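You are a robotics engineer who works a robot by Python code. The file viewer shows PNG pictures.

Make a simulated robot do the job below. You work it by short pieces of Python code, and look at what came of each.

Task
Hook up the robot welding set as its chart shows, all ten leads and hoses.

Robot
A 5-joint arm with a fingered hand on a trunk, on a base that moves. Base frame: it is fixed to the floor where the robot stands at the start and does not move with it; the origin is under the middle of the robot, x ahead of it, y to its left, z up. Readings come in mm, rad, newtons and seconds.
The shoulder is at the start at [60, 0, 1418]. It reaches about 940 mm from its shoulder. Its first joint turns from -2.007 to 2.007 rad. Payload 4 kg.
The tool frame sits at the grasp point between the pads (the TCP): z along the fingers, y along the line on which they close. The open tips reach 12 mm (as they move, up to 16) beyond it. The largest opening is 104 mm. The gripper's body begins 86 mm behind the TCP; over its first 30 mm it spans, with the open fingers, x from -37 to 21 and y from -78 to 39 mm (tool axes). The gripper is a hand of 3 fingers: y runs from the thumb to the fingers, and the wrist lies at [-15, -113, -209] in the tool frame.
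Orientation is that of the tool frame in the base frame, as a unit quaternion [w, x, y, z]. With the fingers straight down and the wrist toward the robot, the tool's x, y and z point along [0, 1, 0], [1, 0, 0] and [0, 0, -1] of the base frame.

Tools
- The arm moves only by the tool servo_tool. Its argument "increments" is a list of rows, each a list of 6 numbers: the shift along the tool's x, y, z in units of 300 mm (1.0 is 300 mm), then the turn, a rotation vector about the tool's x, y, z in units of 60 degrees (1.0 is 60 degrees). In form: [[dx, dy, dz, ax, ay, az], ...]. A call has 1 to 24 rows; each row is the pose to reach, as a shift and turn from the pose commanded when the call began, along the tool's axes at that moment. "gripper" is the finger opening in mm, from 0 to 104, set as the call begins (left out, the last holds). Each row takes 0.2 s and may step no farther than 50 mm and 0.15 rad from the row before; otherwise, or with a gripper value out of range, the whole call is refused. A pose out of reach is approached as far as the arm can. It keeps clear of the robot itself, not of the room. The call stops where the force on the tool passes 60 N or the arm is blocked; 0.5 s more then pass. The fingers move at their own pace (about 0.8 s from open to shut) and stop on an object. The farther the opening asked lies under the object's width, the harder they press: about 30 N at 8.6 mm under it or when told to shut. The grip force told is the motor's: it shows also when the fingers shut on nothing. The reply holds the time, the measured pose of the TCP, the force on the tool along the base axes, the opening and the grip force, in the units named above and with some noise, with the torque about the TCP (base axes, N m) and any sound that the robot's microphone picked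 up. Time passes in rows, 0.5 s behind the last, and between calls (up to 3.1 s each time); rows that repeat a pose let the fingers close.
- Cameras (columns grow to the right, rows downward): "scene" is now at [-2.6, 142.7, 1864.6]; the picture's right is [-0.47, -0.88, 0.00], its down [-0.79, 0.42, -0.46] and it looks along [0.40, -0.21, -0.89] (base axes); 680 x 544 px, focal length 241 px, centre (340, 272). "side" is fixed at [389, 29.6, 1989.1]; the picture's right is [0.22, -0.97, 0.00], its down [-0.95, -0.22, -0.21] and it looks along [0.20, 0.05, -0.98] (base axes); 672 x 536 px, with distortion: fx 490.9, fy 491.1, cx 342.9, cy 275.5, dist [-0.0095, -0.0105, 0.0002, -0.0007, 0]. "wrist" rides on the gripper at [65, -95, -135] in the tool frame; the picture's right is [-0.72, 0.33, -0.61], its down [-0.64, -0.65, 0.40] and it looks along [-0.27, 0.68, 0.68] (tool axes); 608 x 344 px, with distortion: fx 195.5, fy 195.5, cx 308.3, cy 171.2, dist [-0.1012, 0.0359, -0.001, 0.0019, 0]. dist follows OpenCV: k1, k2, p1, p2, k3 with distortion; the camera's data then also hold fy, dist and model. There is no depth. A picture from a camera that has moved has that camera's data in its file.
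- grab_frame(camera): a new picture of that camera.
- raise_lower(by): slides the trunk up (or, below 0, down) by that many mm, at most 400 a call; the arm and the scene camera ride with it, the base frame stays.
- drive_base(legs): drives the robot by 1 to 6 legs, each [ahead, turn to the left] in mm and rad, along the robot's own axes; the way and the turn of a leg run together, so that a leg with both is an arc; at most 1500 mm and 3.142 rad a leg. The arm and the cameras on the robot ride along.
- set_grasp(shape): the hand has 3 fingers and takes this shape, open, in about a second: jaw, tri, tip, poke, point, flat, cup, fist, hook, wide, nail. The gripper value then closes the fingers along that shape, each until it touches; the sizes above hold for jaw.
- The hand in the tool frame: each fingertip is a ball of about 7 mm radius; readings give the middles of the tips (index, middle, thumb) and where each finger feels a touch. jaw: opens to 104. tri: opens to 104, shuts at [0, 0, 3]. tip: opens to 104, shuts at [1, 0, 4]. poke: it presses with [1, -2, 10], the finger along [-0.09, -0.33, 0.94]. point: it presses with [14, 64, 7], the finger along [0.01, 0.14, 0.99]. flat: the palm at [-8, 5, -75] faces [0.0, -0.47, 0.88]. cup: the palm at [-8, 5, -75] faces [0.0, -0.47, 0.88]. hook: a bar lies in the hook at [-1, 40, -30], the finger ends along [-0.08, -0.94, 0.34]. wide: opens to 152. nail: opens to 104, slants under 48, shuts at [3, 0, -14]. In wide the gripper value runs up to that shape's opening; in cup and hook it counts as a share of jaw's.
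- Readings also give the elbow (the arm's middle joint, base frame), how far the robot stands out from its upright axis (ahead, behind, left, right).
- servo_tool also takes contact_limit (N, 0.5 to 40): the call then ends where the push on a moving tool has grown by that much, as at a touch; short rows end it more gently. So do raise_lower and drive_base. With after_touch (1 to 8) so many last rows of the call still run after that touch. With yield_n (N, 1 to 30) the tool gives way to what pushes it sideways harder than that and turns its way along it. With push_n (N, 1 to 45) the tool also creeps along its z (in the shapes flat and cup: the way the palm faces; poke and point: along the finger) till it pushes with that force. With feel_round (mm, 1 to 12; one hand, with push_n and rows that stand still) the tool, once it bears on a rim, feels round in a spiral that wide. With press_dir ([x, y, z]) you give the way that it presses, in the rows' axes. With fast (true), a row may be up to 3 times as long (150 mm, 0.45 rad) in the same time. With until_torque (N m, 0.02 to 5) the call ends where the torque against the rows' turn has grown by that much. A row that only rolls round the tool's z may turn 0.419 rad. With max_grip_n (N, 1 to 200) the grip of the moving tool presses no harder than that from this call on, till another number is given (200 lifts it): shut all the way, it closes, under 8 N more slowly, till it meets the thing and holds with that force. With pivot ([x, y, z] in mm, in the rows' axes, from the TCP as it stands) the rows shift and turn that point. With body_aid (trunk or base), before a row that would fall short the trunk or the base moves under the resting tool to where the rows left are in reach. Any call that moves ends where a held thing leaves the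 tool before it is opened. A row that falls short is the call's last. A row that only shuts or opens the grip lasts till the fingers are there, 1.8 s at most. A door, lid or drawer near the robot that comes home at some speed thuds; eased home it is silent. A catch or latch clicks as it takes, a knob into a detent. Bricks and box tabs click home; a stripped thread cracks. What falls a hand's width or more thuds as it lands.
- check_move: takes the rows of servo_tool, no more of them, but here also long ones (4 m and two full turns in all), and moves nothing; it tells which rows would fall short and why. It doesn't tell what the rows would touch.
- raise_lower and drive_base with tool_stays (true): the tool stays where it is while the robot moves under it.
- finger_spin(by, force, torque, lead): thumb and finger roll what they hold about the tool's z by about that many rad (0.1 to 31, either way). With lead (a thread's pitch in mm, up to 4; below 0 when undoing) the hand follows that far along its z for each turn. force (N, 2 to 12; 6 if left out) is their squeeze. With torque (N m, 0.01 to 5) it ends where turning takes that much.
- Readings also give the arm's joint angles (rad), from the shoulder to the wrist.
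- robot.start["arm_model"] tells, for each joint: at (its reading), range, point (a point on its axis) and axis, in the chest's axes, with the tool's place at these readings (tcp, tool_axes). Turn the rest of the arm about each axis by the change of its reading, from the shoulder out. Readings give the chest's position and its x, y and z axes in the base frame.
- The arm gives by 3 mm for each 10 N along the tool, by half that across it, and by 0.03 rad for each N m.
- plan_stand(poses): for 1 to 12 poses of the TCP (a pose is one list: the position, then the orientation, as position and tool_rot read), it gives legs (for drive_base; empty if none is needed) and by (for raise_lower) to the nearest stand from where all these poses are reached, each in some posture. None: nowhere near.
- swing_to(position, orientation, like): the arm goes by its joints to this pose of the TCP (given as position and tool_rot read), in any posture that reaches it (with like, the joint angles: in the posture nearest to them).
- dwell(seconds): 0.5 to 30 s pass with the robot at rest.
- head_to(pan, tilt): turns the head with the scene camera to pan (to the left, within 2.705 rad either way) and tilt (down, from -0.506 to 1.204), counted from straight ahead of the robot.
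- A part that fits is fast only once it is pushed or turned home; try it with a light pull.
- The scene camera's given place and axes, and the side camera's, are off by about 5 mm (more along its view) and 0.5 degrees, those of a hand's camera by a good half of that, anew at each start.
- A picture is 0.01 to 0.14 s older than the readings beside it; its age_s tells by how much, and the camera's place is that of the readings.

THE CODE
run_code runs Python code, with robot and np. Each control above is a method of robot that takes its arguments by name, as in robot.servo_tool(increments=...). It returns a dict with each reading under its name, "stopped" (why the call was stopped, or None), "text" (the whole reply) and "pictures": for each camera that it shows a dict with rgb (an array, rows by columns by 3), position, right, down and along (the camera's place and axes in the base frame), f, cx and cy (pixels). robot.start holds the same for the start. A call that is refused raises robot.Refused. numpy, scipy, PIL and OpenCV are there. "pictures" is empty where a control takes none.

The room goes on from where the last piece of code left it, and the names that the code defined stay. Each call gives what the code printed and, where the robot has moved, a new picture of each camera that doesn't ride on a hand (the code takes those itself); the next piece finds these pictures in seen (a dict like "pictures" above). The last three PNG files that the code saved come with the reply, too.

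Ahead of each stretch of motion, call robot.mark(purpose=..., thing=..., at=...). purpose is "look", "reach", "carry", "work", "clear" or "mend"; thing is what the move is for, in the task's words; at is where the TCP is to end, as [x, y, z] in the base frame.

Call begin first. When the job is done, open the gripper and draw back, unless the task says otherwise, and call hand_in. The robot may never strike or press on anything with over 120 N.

Request:
begin()

```text
The code runs in /workdir/runs/start0.
t: 0.0
position: [278.6, 183.4, 955.9]
tool_rot: [0.092, 0.452, 0.858, 0.228]
ft_force: [-0.6, 0.1, 0.6]
wrist_torque: [0.0, 0.01, -0.02]
gripper_width: 103.7
finger_force: 0.1
shape: jaw
fingertips: [[5.6, 58.2, 3.0], [-10.9, 59.4, 3.9], [0.0, -58.7, 1.8]]
joint angles: [-0.639, 1.684, 0.0, 2.328, 0.0, -2.011, 0.056]
elbow: [325.5, 196.6, 1343.9]
trunk travel left (down, up): [-931.0, 59.0]
robot x, y, heading: [1.1, -2.5, -0.003]
stands out: [412.0, 286.0, 326.0, 326.0]
chest position: [-1.3, 0.3, 1418.0]
chest axes: [[1.0, 0.0, 0.0], [0.0, 1.0, -0.0002], [0.0, 0.0002, 1.0]]
head pan, tilt: [-0.489, 1.098]
at 0 s; pictures: scene, side
```

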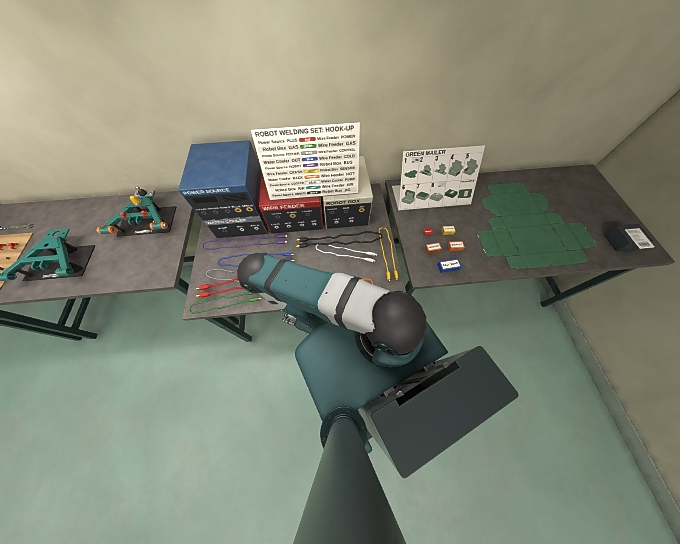

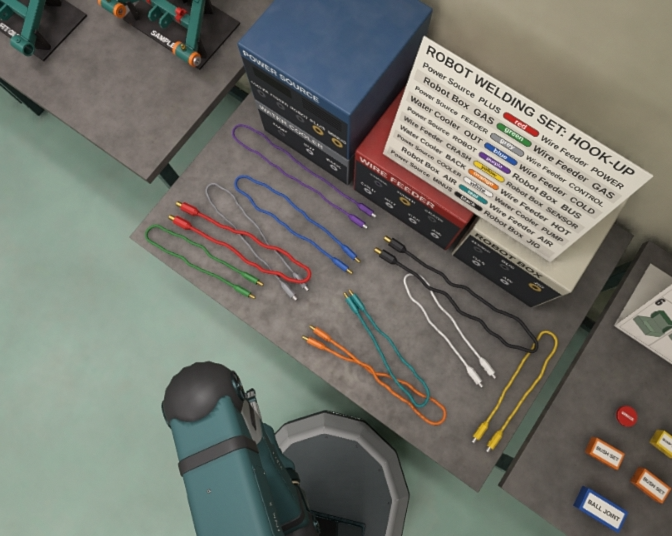

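```python
import numpy as np, cv2, json
from PIL import Image
s=robot.start
for k,v in s.items():
    if k!='pictures': print(k, v)
for c,p in s['pictures'].items():
    print(c,{k:v for k,v in p.items() if k!='rgb'})
def save(name,img,crop=None,z=1):
    if crop: img=img[crop[1]:crop[3],crop[0]:crop[2]]
    img=cv2.resize(img,None,fx=z,fy=z,interpolation=cv2.INTER_CUBIC)
    Image.fromarray(img).save(name)
save('a.png',s['pictures']['side']['rgb'],(220,20,672,340),3)
save('b.png',s['pictures']['scene']['rgb'],(170,110,420,330),5)
w=robot.grab_frame(camera='wrist')
print(w.keys())
p=w['pictures']['wrist']
print({k:v for k,v in p.items() if k!='rgb'})
save('c.png',p['rgb'],None,2)
```

```text
stopped None
text t: 0.0
position: [278.6, 183.4, 955.9]
tool_rot: [0.092, 0.452, 0.858, 0.228]
ft_force: [-0.6, 0.1, 0.6]
wrist_torque: [0.0, 0.01, -0.02]
gripper_width: 103.7
finger_force: 0.1
shape: jaw
fingertips: [[5.6, 58.2, 3.0], [-10.9, 59.4, 3.9], [0.0, -58.7, 1.8]]
joint angles: [-0.639, 1.684, 0.0, 2.328, 0.0, -2.011, 0.056]
elbow: [325.5, 196.6, 1343.9]
trunk travel left (down, up): [-931.0, 59.0]
robot x, y, heading: [1.1, -2.5, -0.003]
stands out: [412.0, 286.0, 326.0, 326.0]
chest position: [-1.3, 0.3, 1418.0]
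chest axes: [[1.0, 0.0, 0.0], [0.0, 1.0, -0.0002], [0.0, 0.0002, 1.0]]
head pan, tilt: [-0.489, 1.098]
t 0.0
position [278.6, 183.4, 955.9]
tool_rot [0.092, 0.452, 0.858, 0.228]
ft_force [-0.6, 0.1, 0.6]
wrist_torque [0.0, 0.01, -0.02]
gripper_width 103.7
finger_force 0.1
shape jaw
fingertips [[5.6, 58.2, 3.0], [-10.9, 59.4, 3.9], [0.0, -58.7, 1.8]]
joint angles [-0.639, 1.684, 0.0, 2.328, 0.0, -2.011, 0.056]
elbow [325.5, 196.6, 1343.9]
trunk travel left (down, up) [-931.0, 59.0]
robot x, y, heading [1.1, -2.5, -0.003]
stands out [412.0, 286.0, 326.0, 326.0]
chest position [-1.3, 0.3, 1418.0]
chest axes [[1.0, 0.0, 0.0], [0.0, 1.0, -0.0002], [0.0, 0.0002, 1.0]]
head pan, tilt [-0.489, 1.098]
arm_model {'at': [-0.63844, 1.68494, 0.0, 2.32809, 0.0, -2.0101, 0.05533], 'range': [[-1.95477, 1.95477], [-0.31416, 2.70526], [0.0, 0.0], [0.03491, 2.56563], [0.0, 0.0], [-2.00713, 2.00713], [-3.00197, 3.00197]], 'point': [[60.0, -0.2, -99.9], [60.0, -0.2, 0.1], [141.2, 60.1, -11.5], [327.3, 198.2, -75.7], [276.9, 160.8, -177.4], [128.7, 50.8, -332.6], [179.7, 88.7, -361.9]], 'axis': [[0.0, 0.0002, -1.0], [-0.596, 0.803, 0.0001], [0.0, 0.0, 0.0], [-0.596, 0.803, 0.0001], [0.0, 0.0, 0.0], [-0.596, 0.803, 0.0001], [0.7291, 0.5413, -0.4188]], 'slides': [False, False, False, False, False, False, False], 'tcp': [278.6, 183.3, -462.4], 'tool_axes': [[-0.5765, 0.8155, 0.0503], [0.7333, 0.4893, 0.4721], [0.3604, 0.309, -0.8801]]}
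scene {'position': array([  -2.6,  142.7, 1864.6]), 'right': array([-4.689e-01, -8.832e-01,  1.000e-04]), 'down': array([-0.7862,  0.4173, -0.4558]), 'along': array([ 0.4025, -0.2138, -0.8901]), 'f': 240.7, 'cx': 340.0, 'cy': 272.0, 'age_s': 0.031}
wrist {'position': array([ 123.7,  148.8, 1031.1]), 'right': array([ 0.4331, -0.6178,  0.6563]), 'down': array([ 0.0357, -0.7158, -0.6974]), 'along': array([ 0.9007,  0.3255, -0.288 ]), 'f': 195.5, 'cx': 308.3, 'cy': 171.2, 'fy': 195.5, 'dist': array([-0.1012,  0.0359, -0.001 ,  0.0019,  0.    ]), 'model': 'radial', 'age_s': 0.021}
side {'position': array([ 389. ,   29.6, 1989.1]), 'right': array([ 0.2245, -0.9745,  0.    ]), 'down': array([-0.9528, -0.2194, -0.21  ]), 'along': array([ 0.2046,  0.0471, -0.9777]), 'f': 490.9, 'cx': 342.9, 'cy': 275.5, 'fy': 491.1, 'dist': array([-0.0095, -0.0105,  0.0002, -0.0007,  0.    ]), 'model': 'radial', 'age_s': 0.069}
dict_keys(['stopped', 'text', 'taken', 'pictures'])
{'position': array([ 123.7,  148.8, 1031.1]), 'right': array([ 0.4331, -0.6178,  0.6563]), 'down': array([ 0.0357, -0.7158, -0.6974]), 'along': array([ 0.9007,  0.3255, -0.288 ]), 'f': 195.5, 'cx': 308.3, 'cy': 171.2, 'fy': 195.5, 'dist': array([-0.1012,  0.0359, -0.001 ,  0.0019,  0.    ]), 'model': 'radial', 'age_s': 0.021}
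at 0 s; pictures: a.png, b.png, c.png
```

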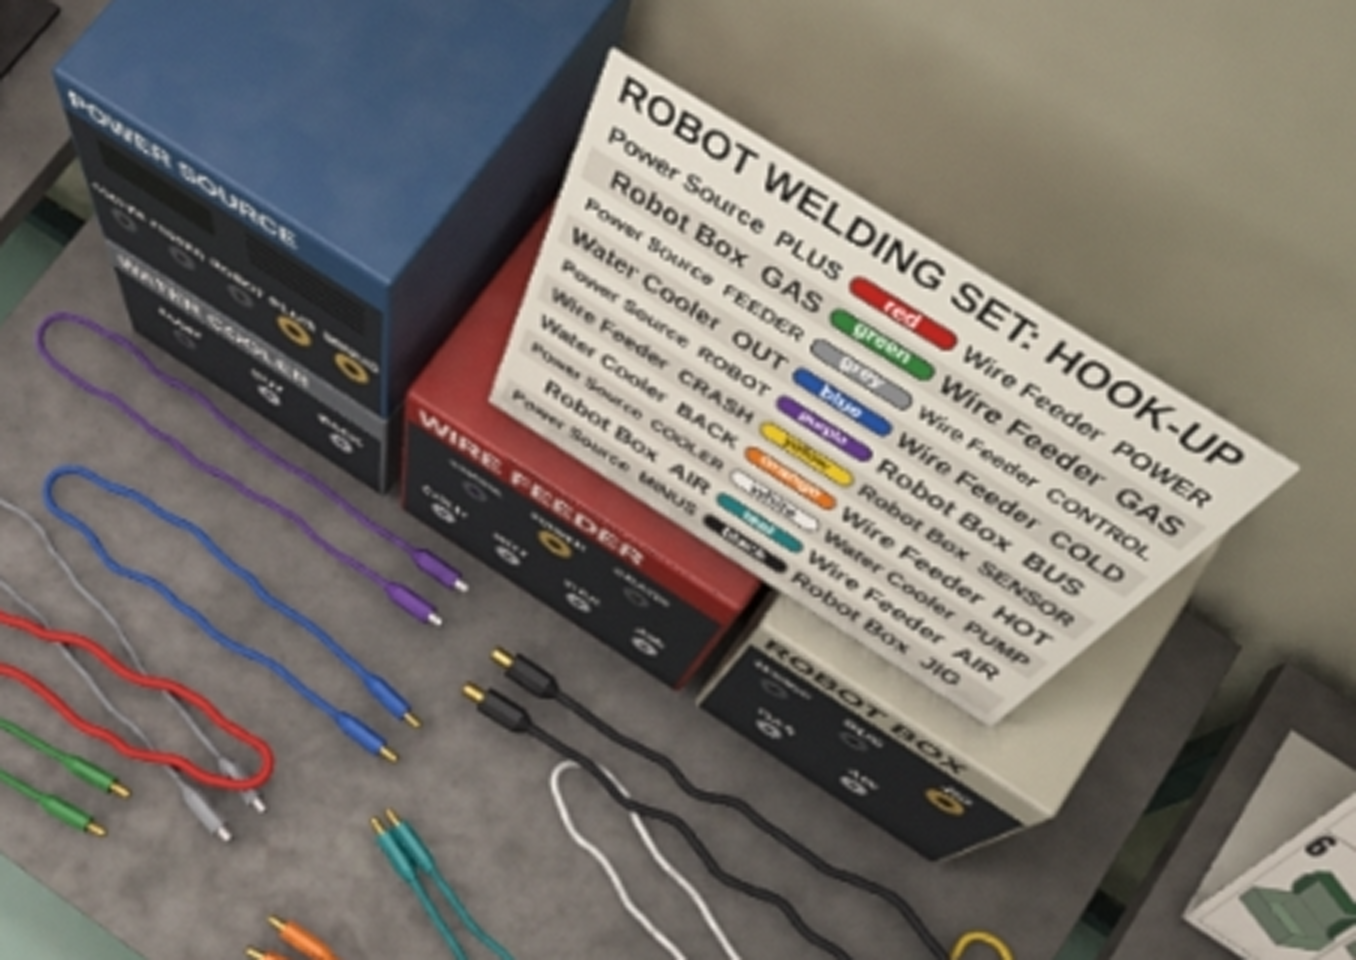

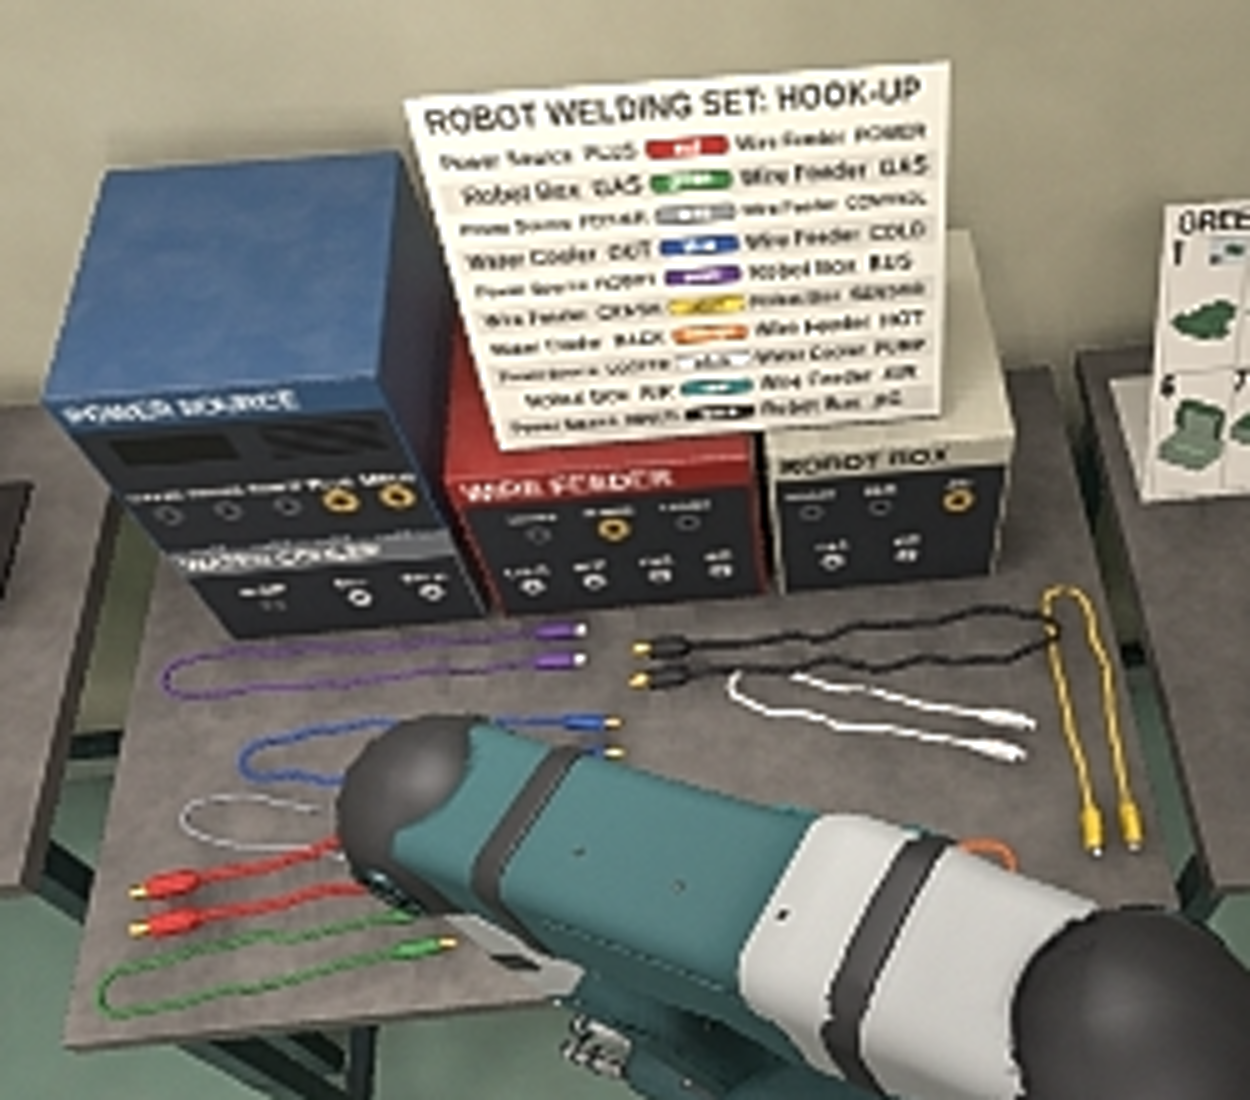

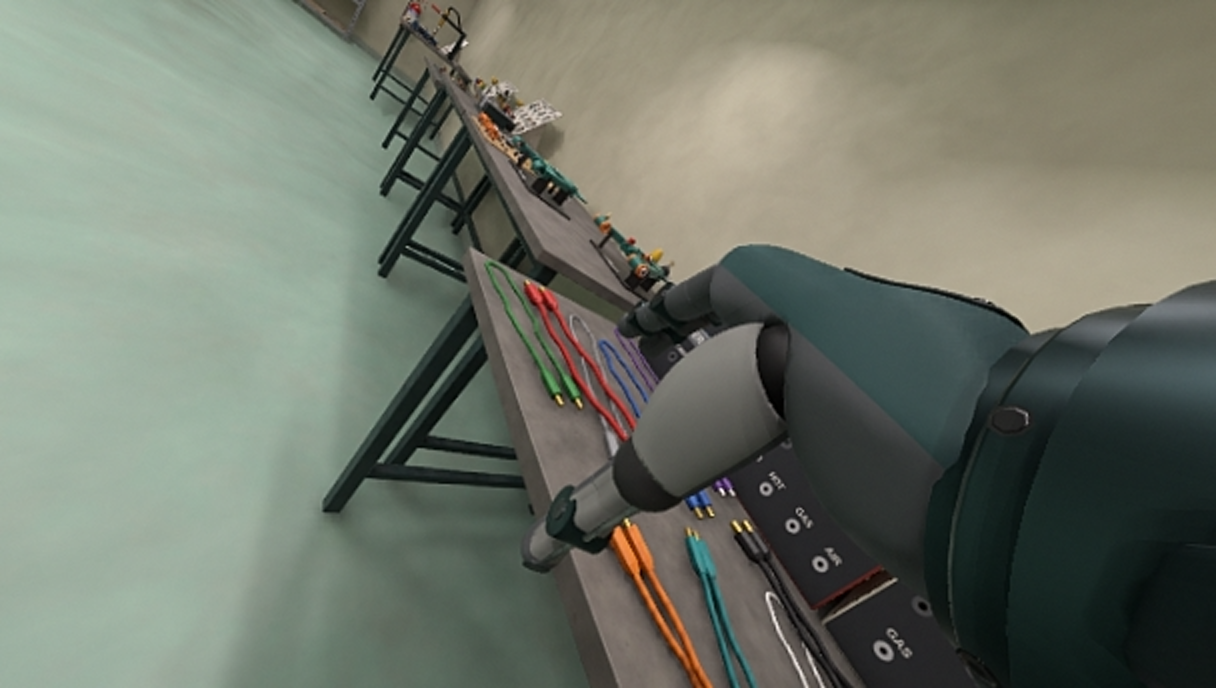

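```python
def grab(cam,n=1):
    ims=[]
    for i in range(n):
        p=robot.grab_frame(camera=cam)['pictures'][cam]
        ims.append(p['rgb'].astype(np.float32))
    q=dict(p); q['rgb']=np.clip(np.mean(ims,0)+.5,0,255).astype(np.uint8); q['fl']=np.mean(ims,0)
    return q
S0=grab('side',8); C0=grab('scene',8); W0=grab('wrist',8)
def savez(name,p,crop,z,grid=10,gamma=1.0,marks=None):
    img=p['rgb'] if isinstance(p,dict) else p
    x0,y0,x1,y1=[int(round(c)) for c in crop]
    x0=max(x0,0);y0=max(y0,0);x1=min(x1,img.shape[1]);y1=min(y1,img.shape[0])
    im=img[y0:y1,x0:x1]
    if gamma!=1: im=(255*(im/255.)**gamma).astype(np.uint8)
    im=cv2.resize(im,None,fx=z,fy=z,interpolation=cv2.INTER_CUBIC).copy()
    if grid:
        for x in range((x0//grid+1)*grid,x1,grid):
            X=int((x-x0+.5)*z); cv2.line(im,(X,0),(X,8),(255,255,0),1)
            if x%(2*grid)==0: cv2.putText(im,str(x),(X-12,20),cv2.FONT_HERSHEY_SIMPLEX,.4,(255,255,0),1)
        for y in range((y0//grid+1)*grid,y1,grid):
            Y=int((y-y0+.5)*z); cv2.line(im,(0,Y),(8,Y),(255,255,0),1)
            if y%(2*grid)==0: cv2.putText(im,str(y),(10,Y+4),cv2.FONT_HERSHEY_SIMPLEX,.4,(255,255,0),1)
    if marks is not None:
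        for m in marks:
            X=int((m[0]-x0+.5)*z);Y=int((m[1]-y0+.5)*z)
            cv2.drawMarker(im,(X,Y),(255,0,255),cv2.MARKER_CROSS,9,1)
    if name: Image.fromarray(im).save(name)
    return im
savez('a.png',S0,(230,40,400,230),7,gamma=.7)
savez('b.png',S0,(345,150,580,320),6,gamma=.7)
savez('c.png',C0,(175,170,385,250),7,gamma=.7)
print(robot.grab_frame(camera='side')['text'])
```

```text
taken
at 0 s; pictures: a.png, b.png, c.png
```

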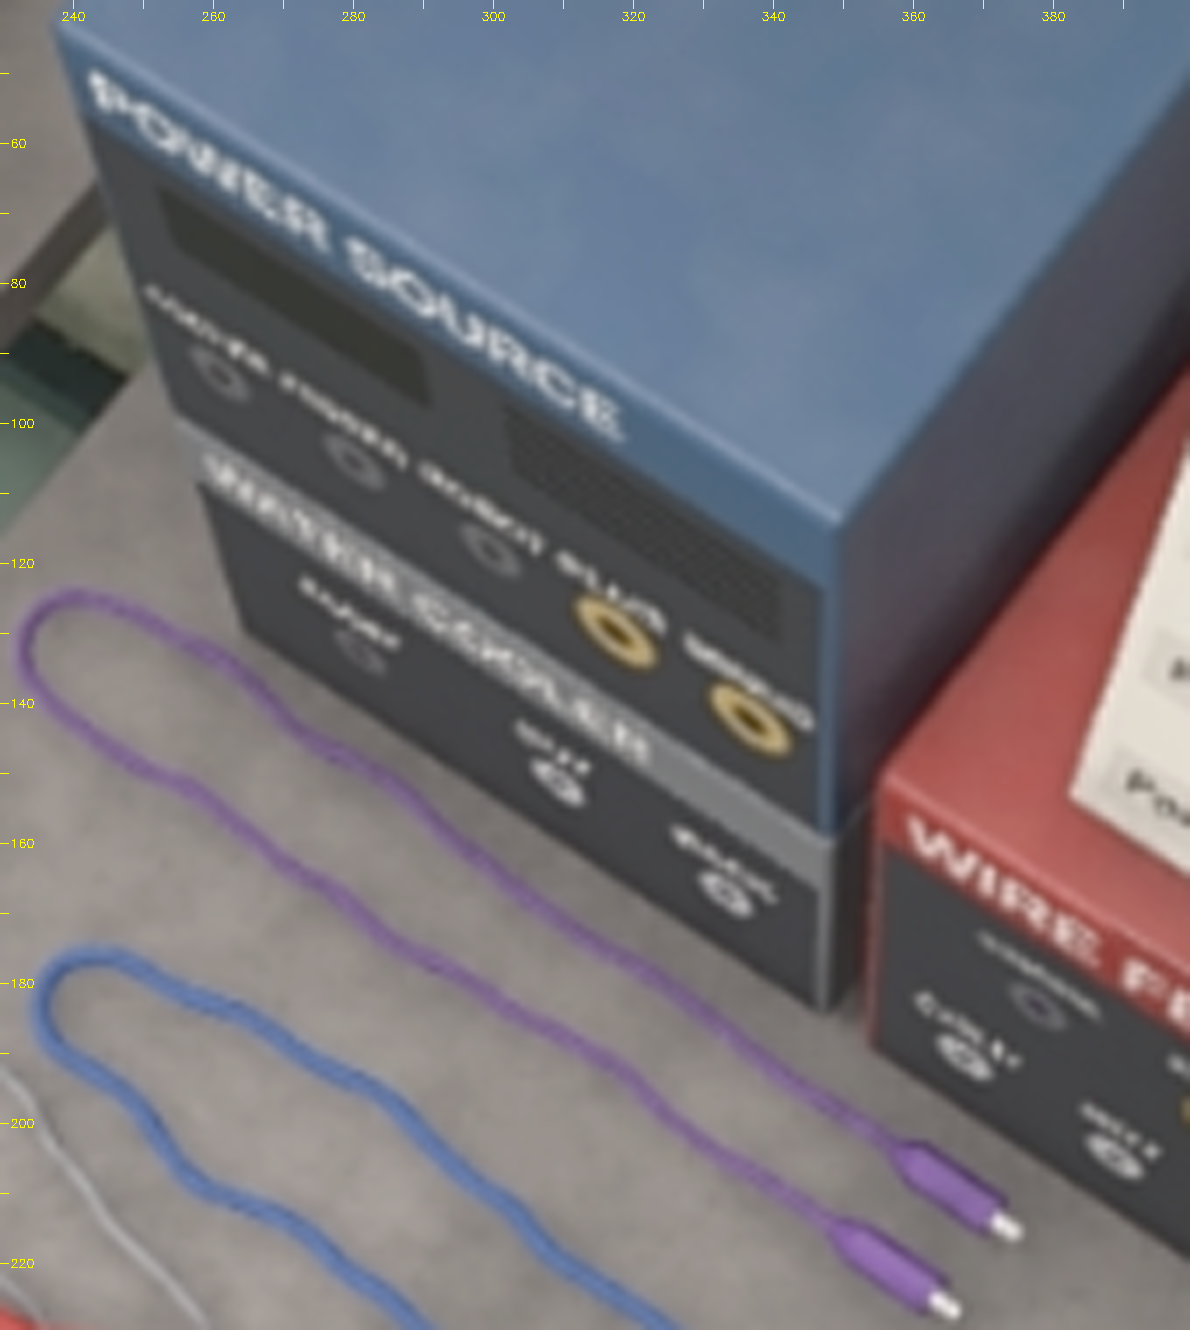

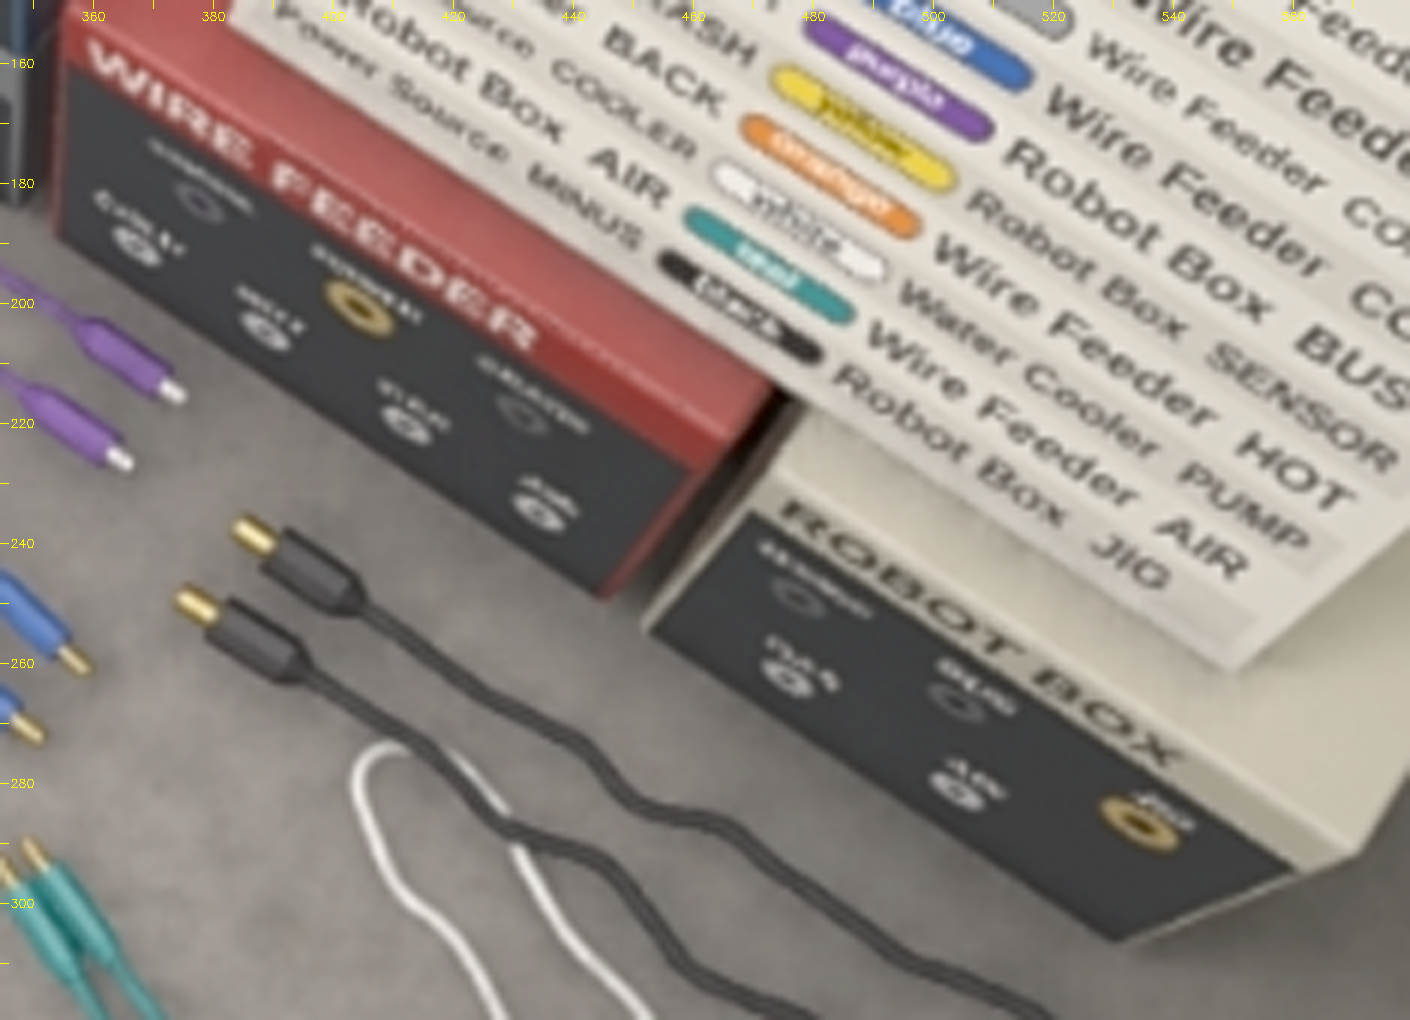

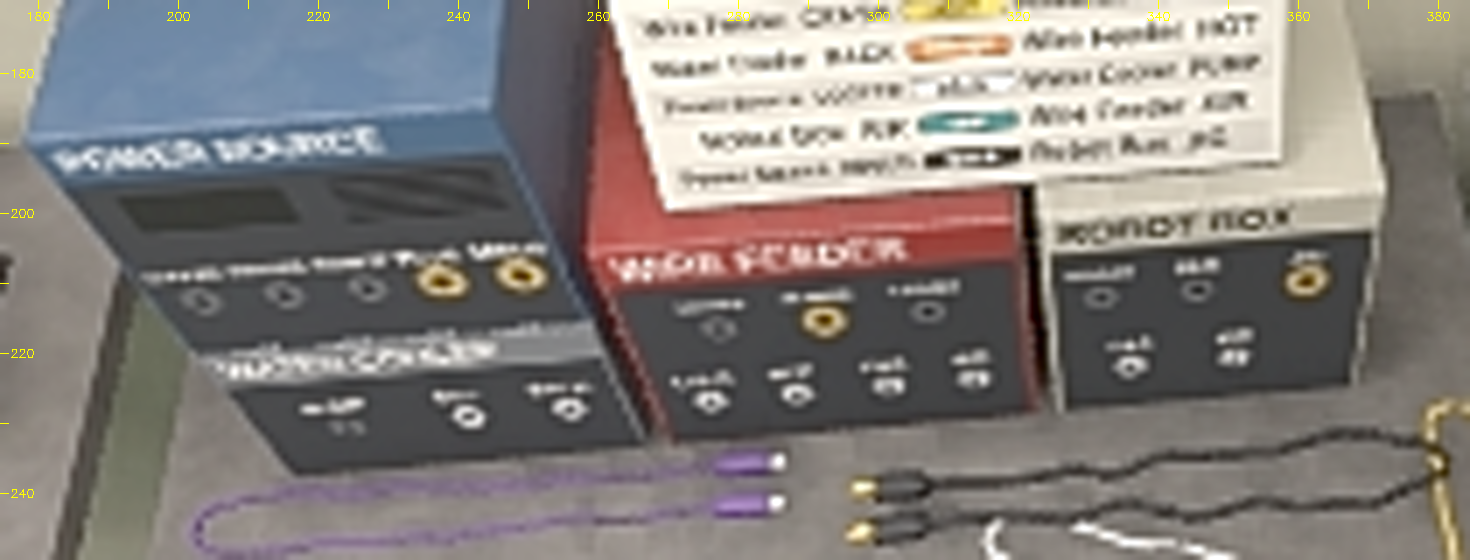

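```python
from scipy.spatial.transform import Rotation as Rot
from scipy.optimize import least_squares
np.set_printoptions(precision=3,suppress=True,linewidth=160)
def camR(p):
    R=np.array([p['right'],p['down'],p['along']],float).T
    u,_,vt=np.linalg.svd(R); return u@vt
def Kd(p):
    K=np.array([[p['f'],0,p['cx']],[0,p.get('fy',p['f']),p['cy']],[0,0,1.]])
    return K,np.array(p.get('dist',np.zeros(5)),float)
def ray(p,uv):
    K,d=Kd(p)
    n=cv2.undistortPointsIter(np.array(uv,float).reshape(-1,1,2),K,d,None,None,(3,50,1e-9)).reshape(-1,2)
    v=np.c_[n,np.ones(len(n))]@camR(p).T
    v/=np.linalg.norm(v,axis=1)[:,None]
    return v[0] if np.ndim(uv)==1 else v
def proj(p,X):
    K,d=Kd(p); X=np.array(X,float)
    c=(X.reshape(-1,3)-p['position'])@camR(p)
    x=c[:,0]/c[:,2];y=c[:,1]/c[:,2];r2=x*x+y*y
    k=1+d[0]*r2+d[1]*r2**2+d[4]*r2**3
    xd=x*k+2*d[2]*x*y+d[3]*(r2+2*x*x); yd=y*k+d[2]*(r2+2*y*y)+2*d[3]*x*y
    o=np.c_[K[0,0]*xd+K[0,2],K[1,1]*yd+K[1,2]]
    return o[0] if X.ndim==1 else o
def tri(obs):
    A=np.zeros((3,3));b=np.zeros(3)
    for p,uv in obs:
        v=ray(p,uv);M=np.eye(3)-np.outer(v,v);A+=M;b+=M@p['position']
    X=np.linalg.solve(A,b)
    return X,[np.round(proj(p,X)-uv,2) for p,uv in obs]
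def onz(p,uv,z):
    v=ray(p,uv); return p['position']+v*(z-p['position'][2])/v[2]
A=lambda X,Y:np.array([230+X/7-.5,40+Y/7-.5]);B=lambda X,Y:np.array([345+X/6-.5,150+Y/6-.5]);Cc=lambda X,Y:np.array([175+X/7-.5,170+Y/7-.5])
sk={'PS_COOLER':(A(220,375),Cc(202,302)),'PS_FEEDER':(A(354,461),Cc(285,295)),'PS_ROBOT':(A(491,549),Cc(368,289)),'PS_PLUS':(A(617,632),Cc(442,281)),'PS_MINUS':(A(750,718),Cc(521,275)),
'WC_PUMP':(A(361,652),Cc(346,428)),'WC_OUT':(A(558,782),Cc(468,416)),'WC_BACK':(A(726,895),Cc(569,408)),
'WF_CONTROL':(B(200,203),Cc(718,329)),'WF_POWER':(B(360,308),Cc(824,321)),'WF_CRASH':(B(522,414),Cc(928,312)),'WF_COLD':(B(137,247),Cc(710,401)),'WF_HOT':(B(265,331),Cc(797,394)),'WF_GAS':(B(405,425),Cc(889,386)),'WF_AIR':(B(538,512),Cc(974,378)),
'RB_SENSOR':(B(798,597),Cc(1101,298)),'RB_BUS':(B(957,703),Cc(1197,290)),'RB_JIG':(B(1140,823),Cc(1305,280)),'RB_GAS':(B(787,678),Cc(1130,366)),'RB_AIR':(B(957,792),Cc(1234,357))}
SK0={}
for k,(a,b) in sk.items():
    X,r=tri([(S0,a),(C0,b)]);SK0[k]=X;print(k,X.round(1),r)
P=np.array(list(SK0.values()));u,sv,vt=np.linalg.svd(P[:,:2]-P[:,:2].mean(0));print(vt,sv, np.degrees(np.arctan2(vt[1,1],vt[1,0])))
savez('a.png',S0,(120,110,400,330),5,gamma=.8)
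savez('b.png',S0,(290,220,600,500),4,gamma=.8)
savez('c.png',C0,(170,220,420,330),6,gamma=.8)
```

```text
PS_COOLER [967.4 351.7 990.8] [array([0.61, 0.36]), array([-0.37, -0.01])]
PS_FEEDER [946.8 301.3 991.4] [array([0.69, 0.4 ]), array([-0.42, -0.  ])]
PS_ROBOT [927.  251.1 990.3] [array([0.71, 0.41]), array([-0.42,  0.  ])]
PS_PLUS [905.6 204.6 994.9] [array([0.58, 0.33]), array([-0.34,  0.01])]
PS_MINUS [886.3 156.6 994.5] [array([0.72, 0.4 ]), array([-0.41,  0.02])]
WC_PUMP [952.9 319.3 849.4] [array([0.36, 0.2 ]), array([-0.22,  0.01])]
WC_OUT [916.9 236.1 854.4] [array([0.58, 0.32]), array([-0.34,  0.02])]
WC_BACK [887.5 167.5 855.8] [array([0.59, 0.32]), array([-0.33,  0.02])]
WF_CONTROL [840.2  49.7 928.5] [array([0.52, 0.28]), array([-0.28,  0.03])]
WF_POWER [812.3 -19.1 927.9] [array([0.69, 0.37]), array([-0.36,  0.05])]
WF_CRASH [784.1 -87.3 929.2] [array([0.76, 0.4 ]), array([-0.39,  0.06])]
WF_COLD [848.6  72.2 850.8] [array([0.55, 0.3 ]), array([-0.3 ,  0.03])]
WF_HOT [824.7  12.9 850.3] [array([0.81, 0.44]), array([-0.43,  0.05])]
WF_GAS [797.2 -50.6 852.8] [array([0.83, 0.45]), array([-0.44,  0.06])]
WF_AIR [ 772.7 -109.6  854.6] [array([0.84, 0.45]), array([-0.43,  0.07])]
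RB_SENSOR [ 736.3 -200.8  931.1] [array([0.87, 0.46]), array([-0.42,  0.08])]
RB_BUS [ 709.  -264.2  933.1] [array([0.77, 0.41]), array([-0.37,  0.08])]
RB_JIG [ 678.8 -335.7  935.8] [array([0.73, 0.38]), array([-0.33,  0.08])]
RB_GAS [ 727.6 -218.5  854.7] [array([0.77, 0.41]), array([-0.37,  0.08])]
RB_AIR [ 696.5 -290.9  857.3] [array([0.75, 0.4 ]), array([-0.36,  0.08])]
[[-0.387 -0.922]
 [-0.922  0.387]] [1029.096    4.415] 157.2317120354525
at 0 s; pictures: a.png, b.png, c.png
```

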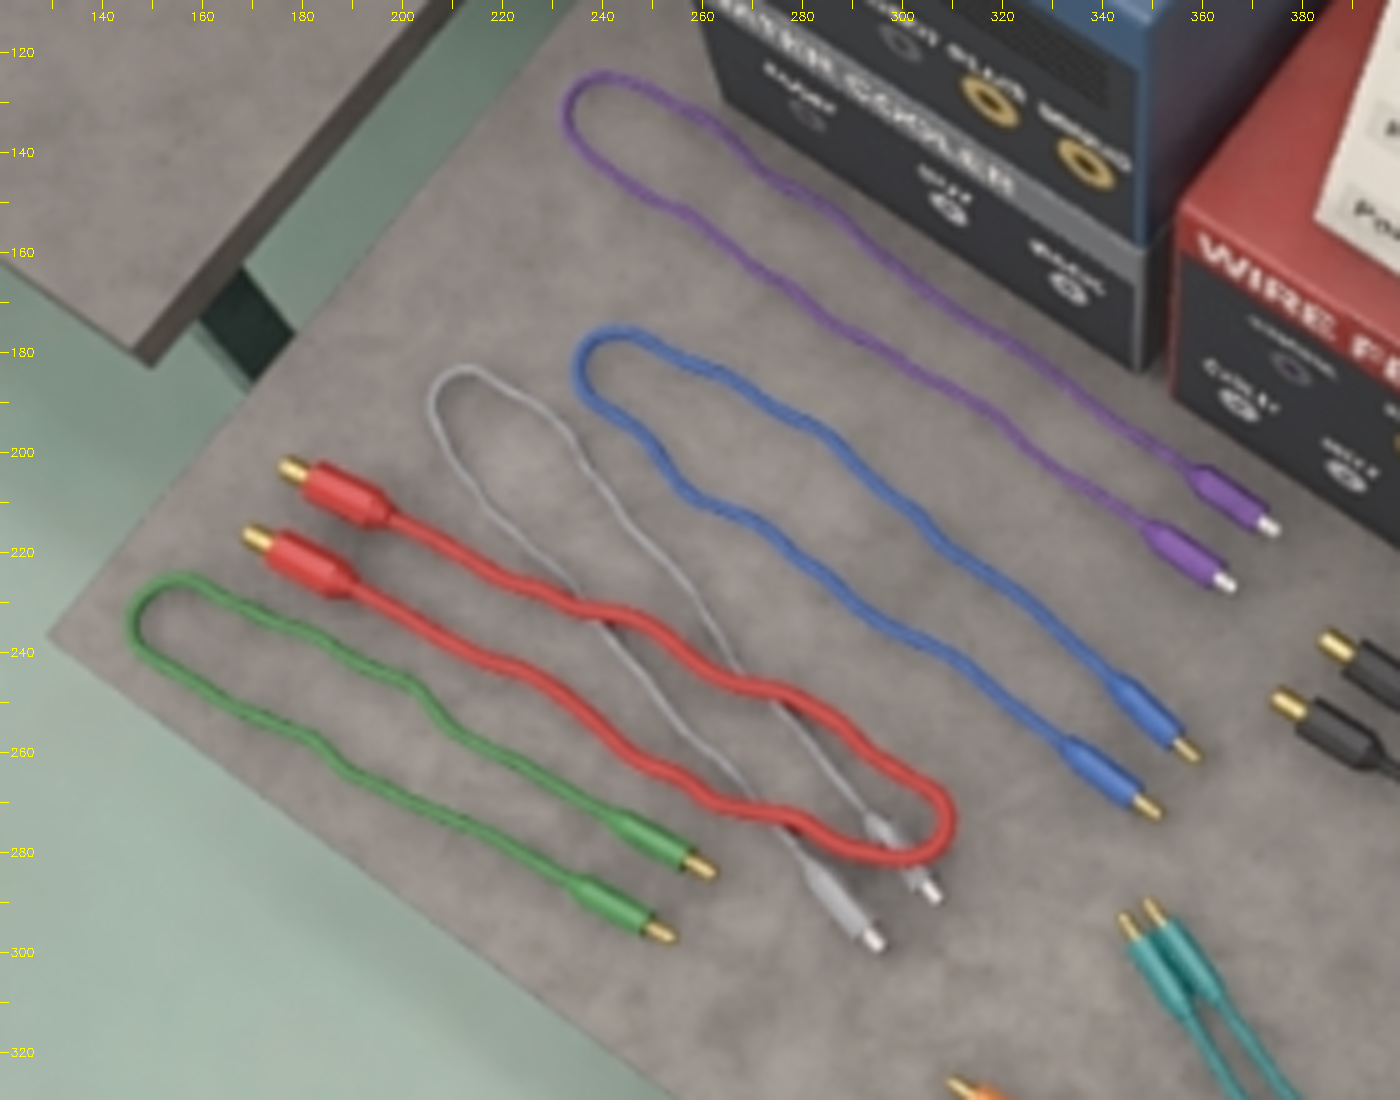

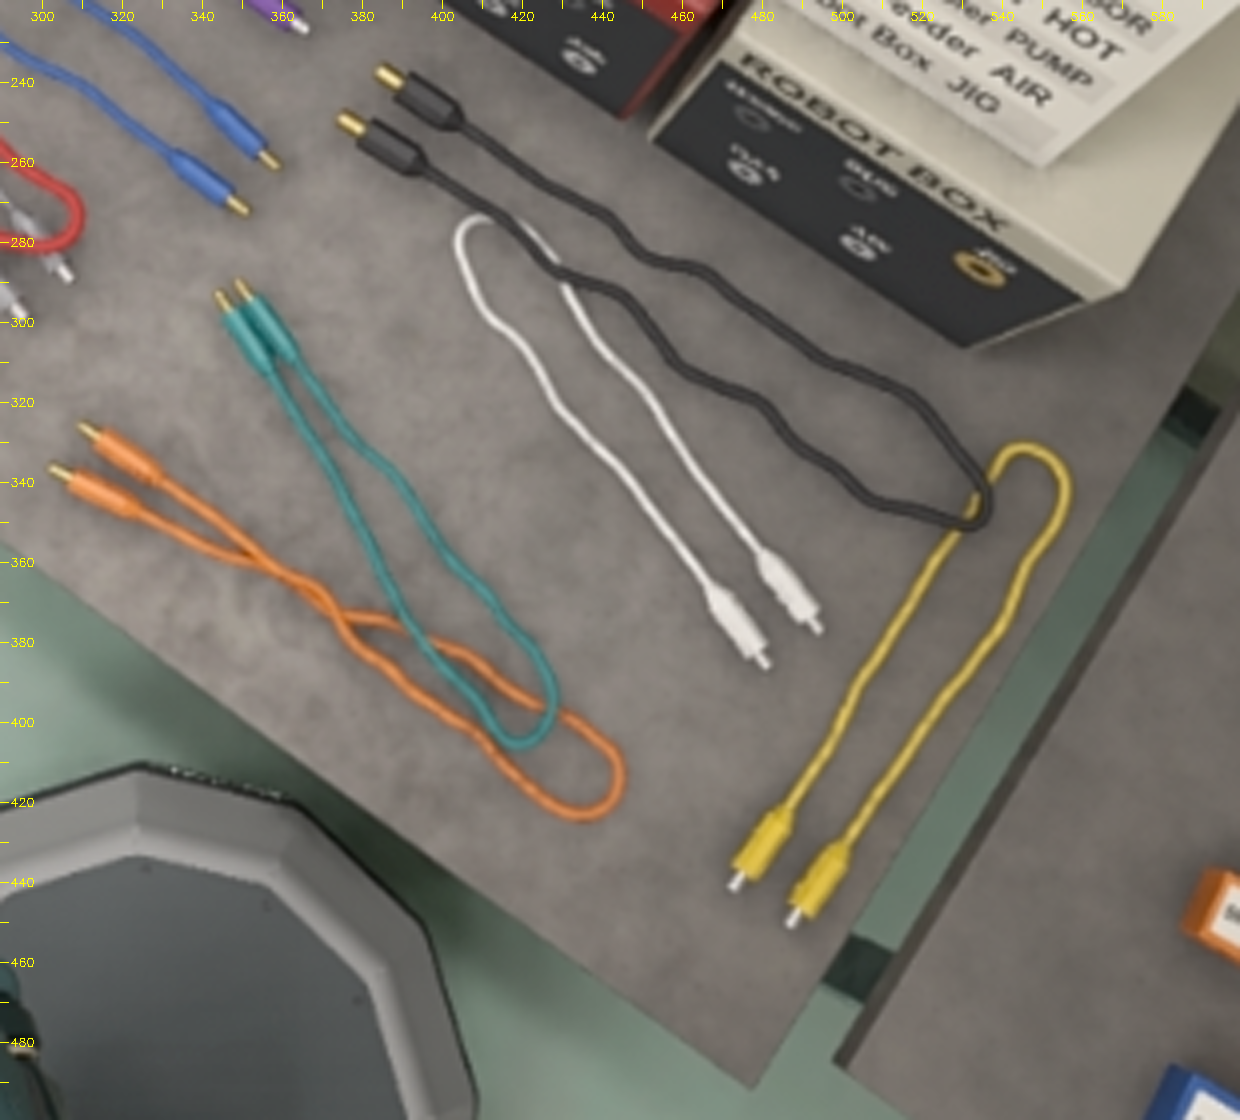

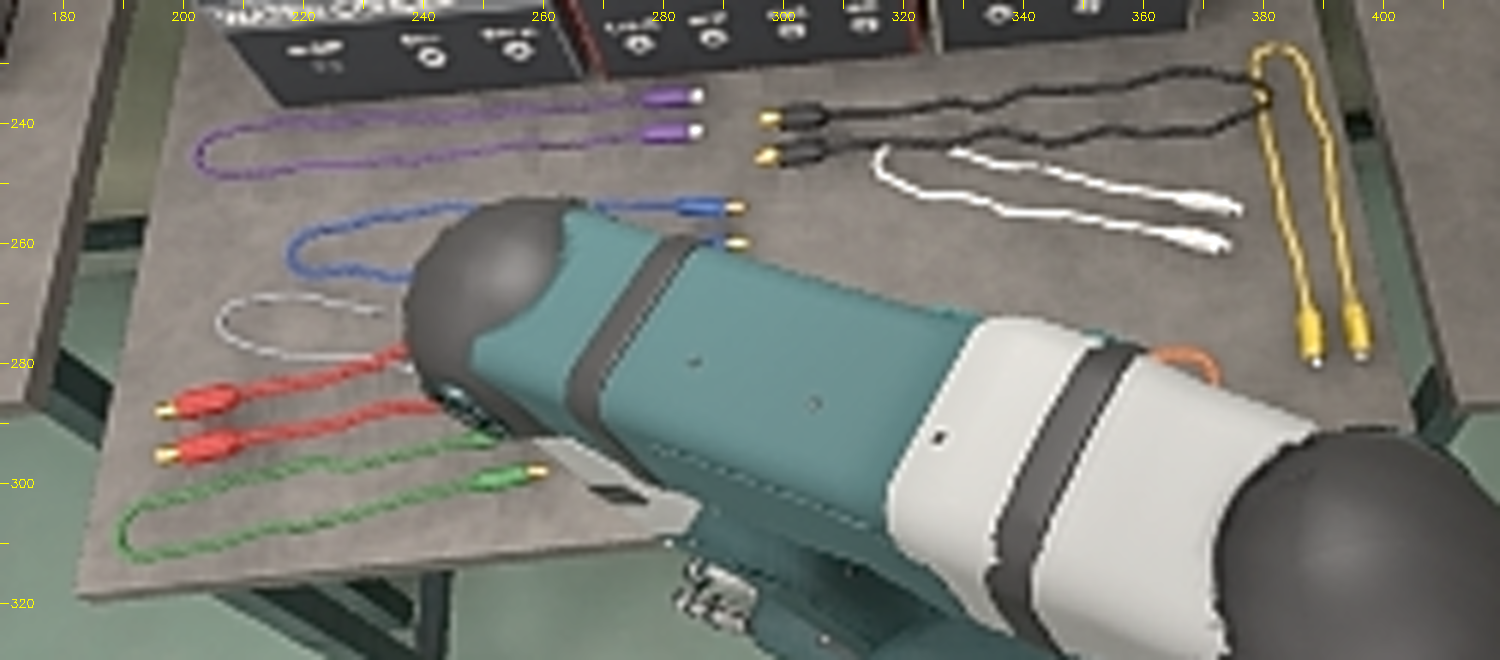

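```python
savez('a.png',W0,(225,115,385,300),7,gamma=.8)
savez('b.png',W0,(290,215,480,344),7,gamma=.8)
savez('c.png',S0,(140,340,430,536),5,gamma=.7)
```

```text
at 0 s; pictures: a.png, b.png, c.png
```

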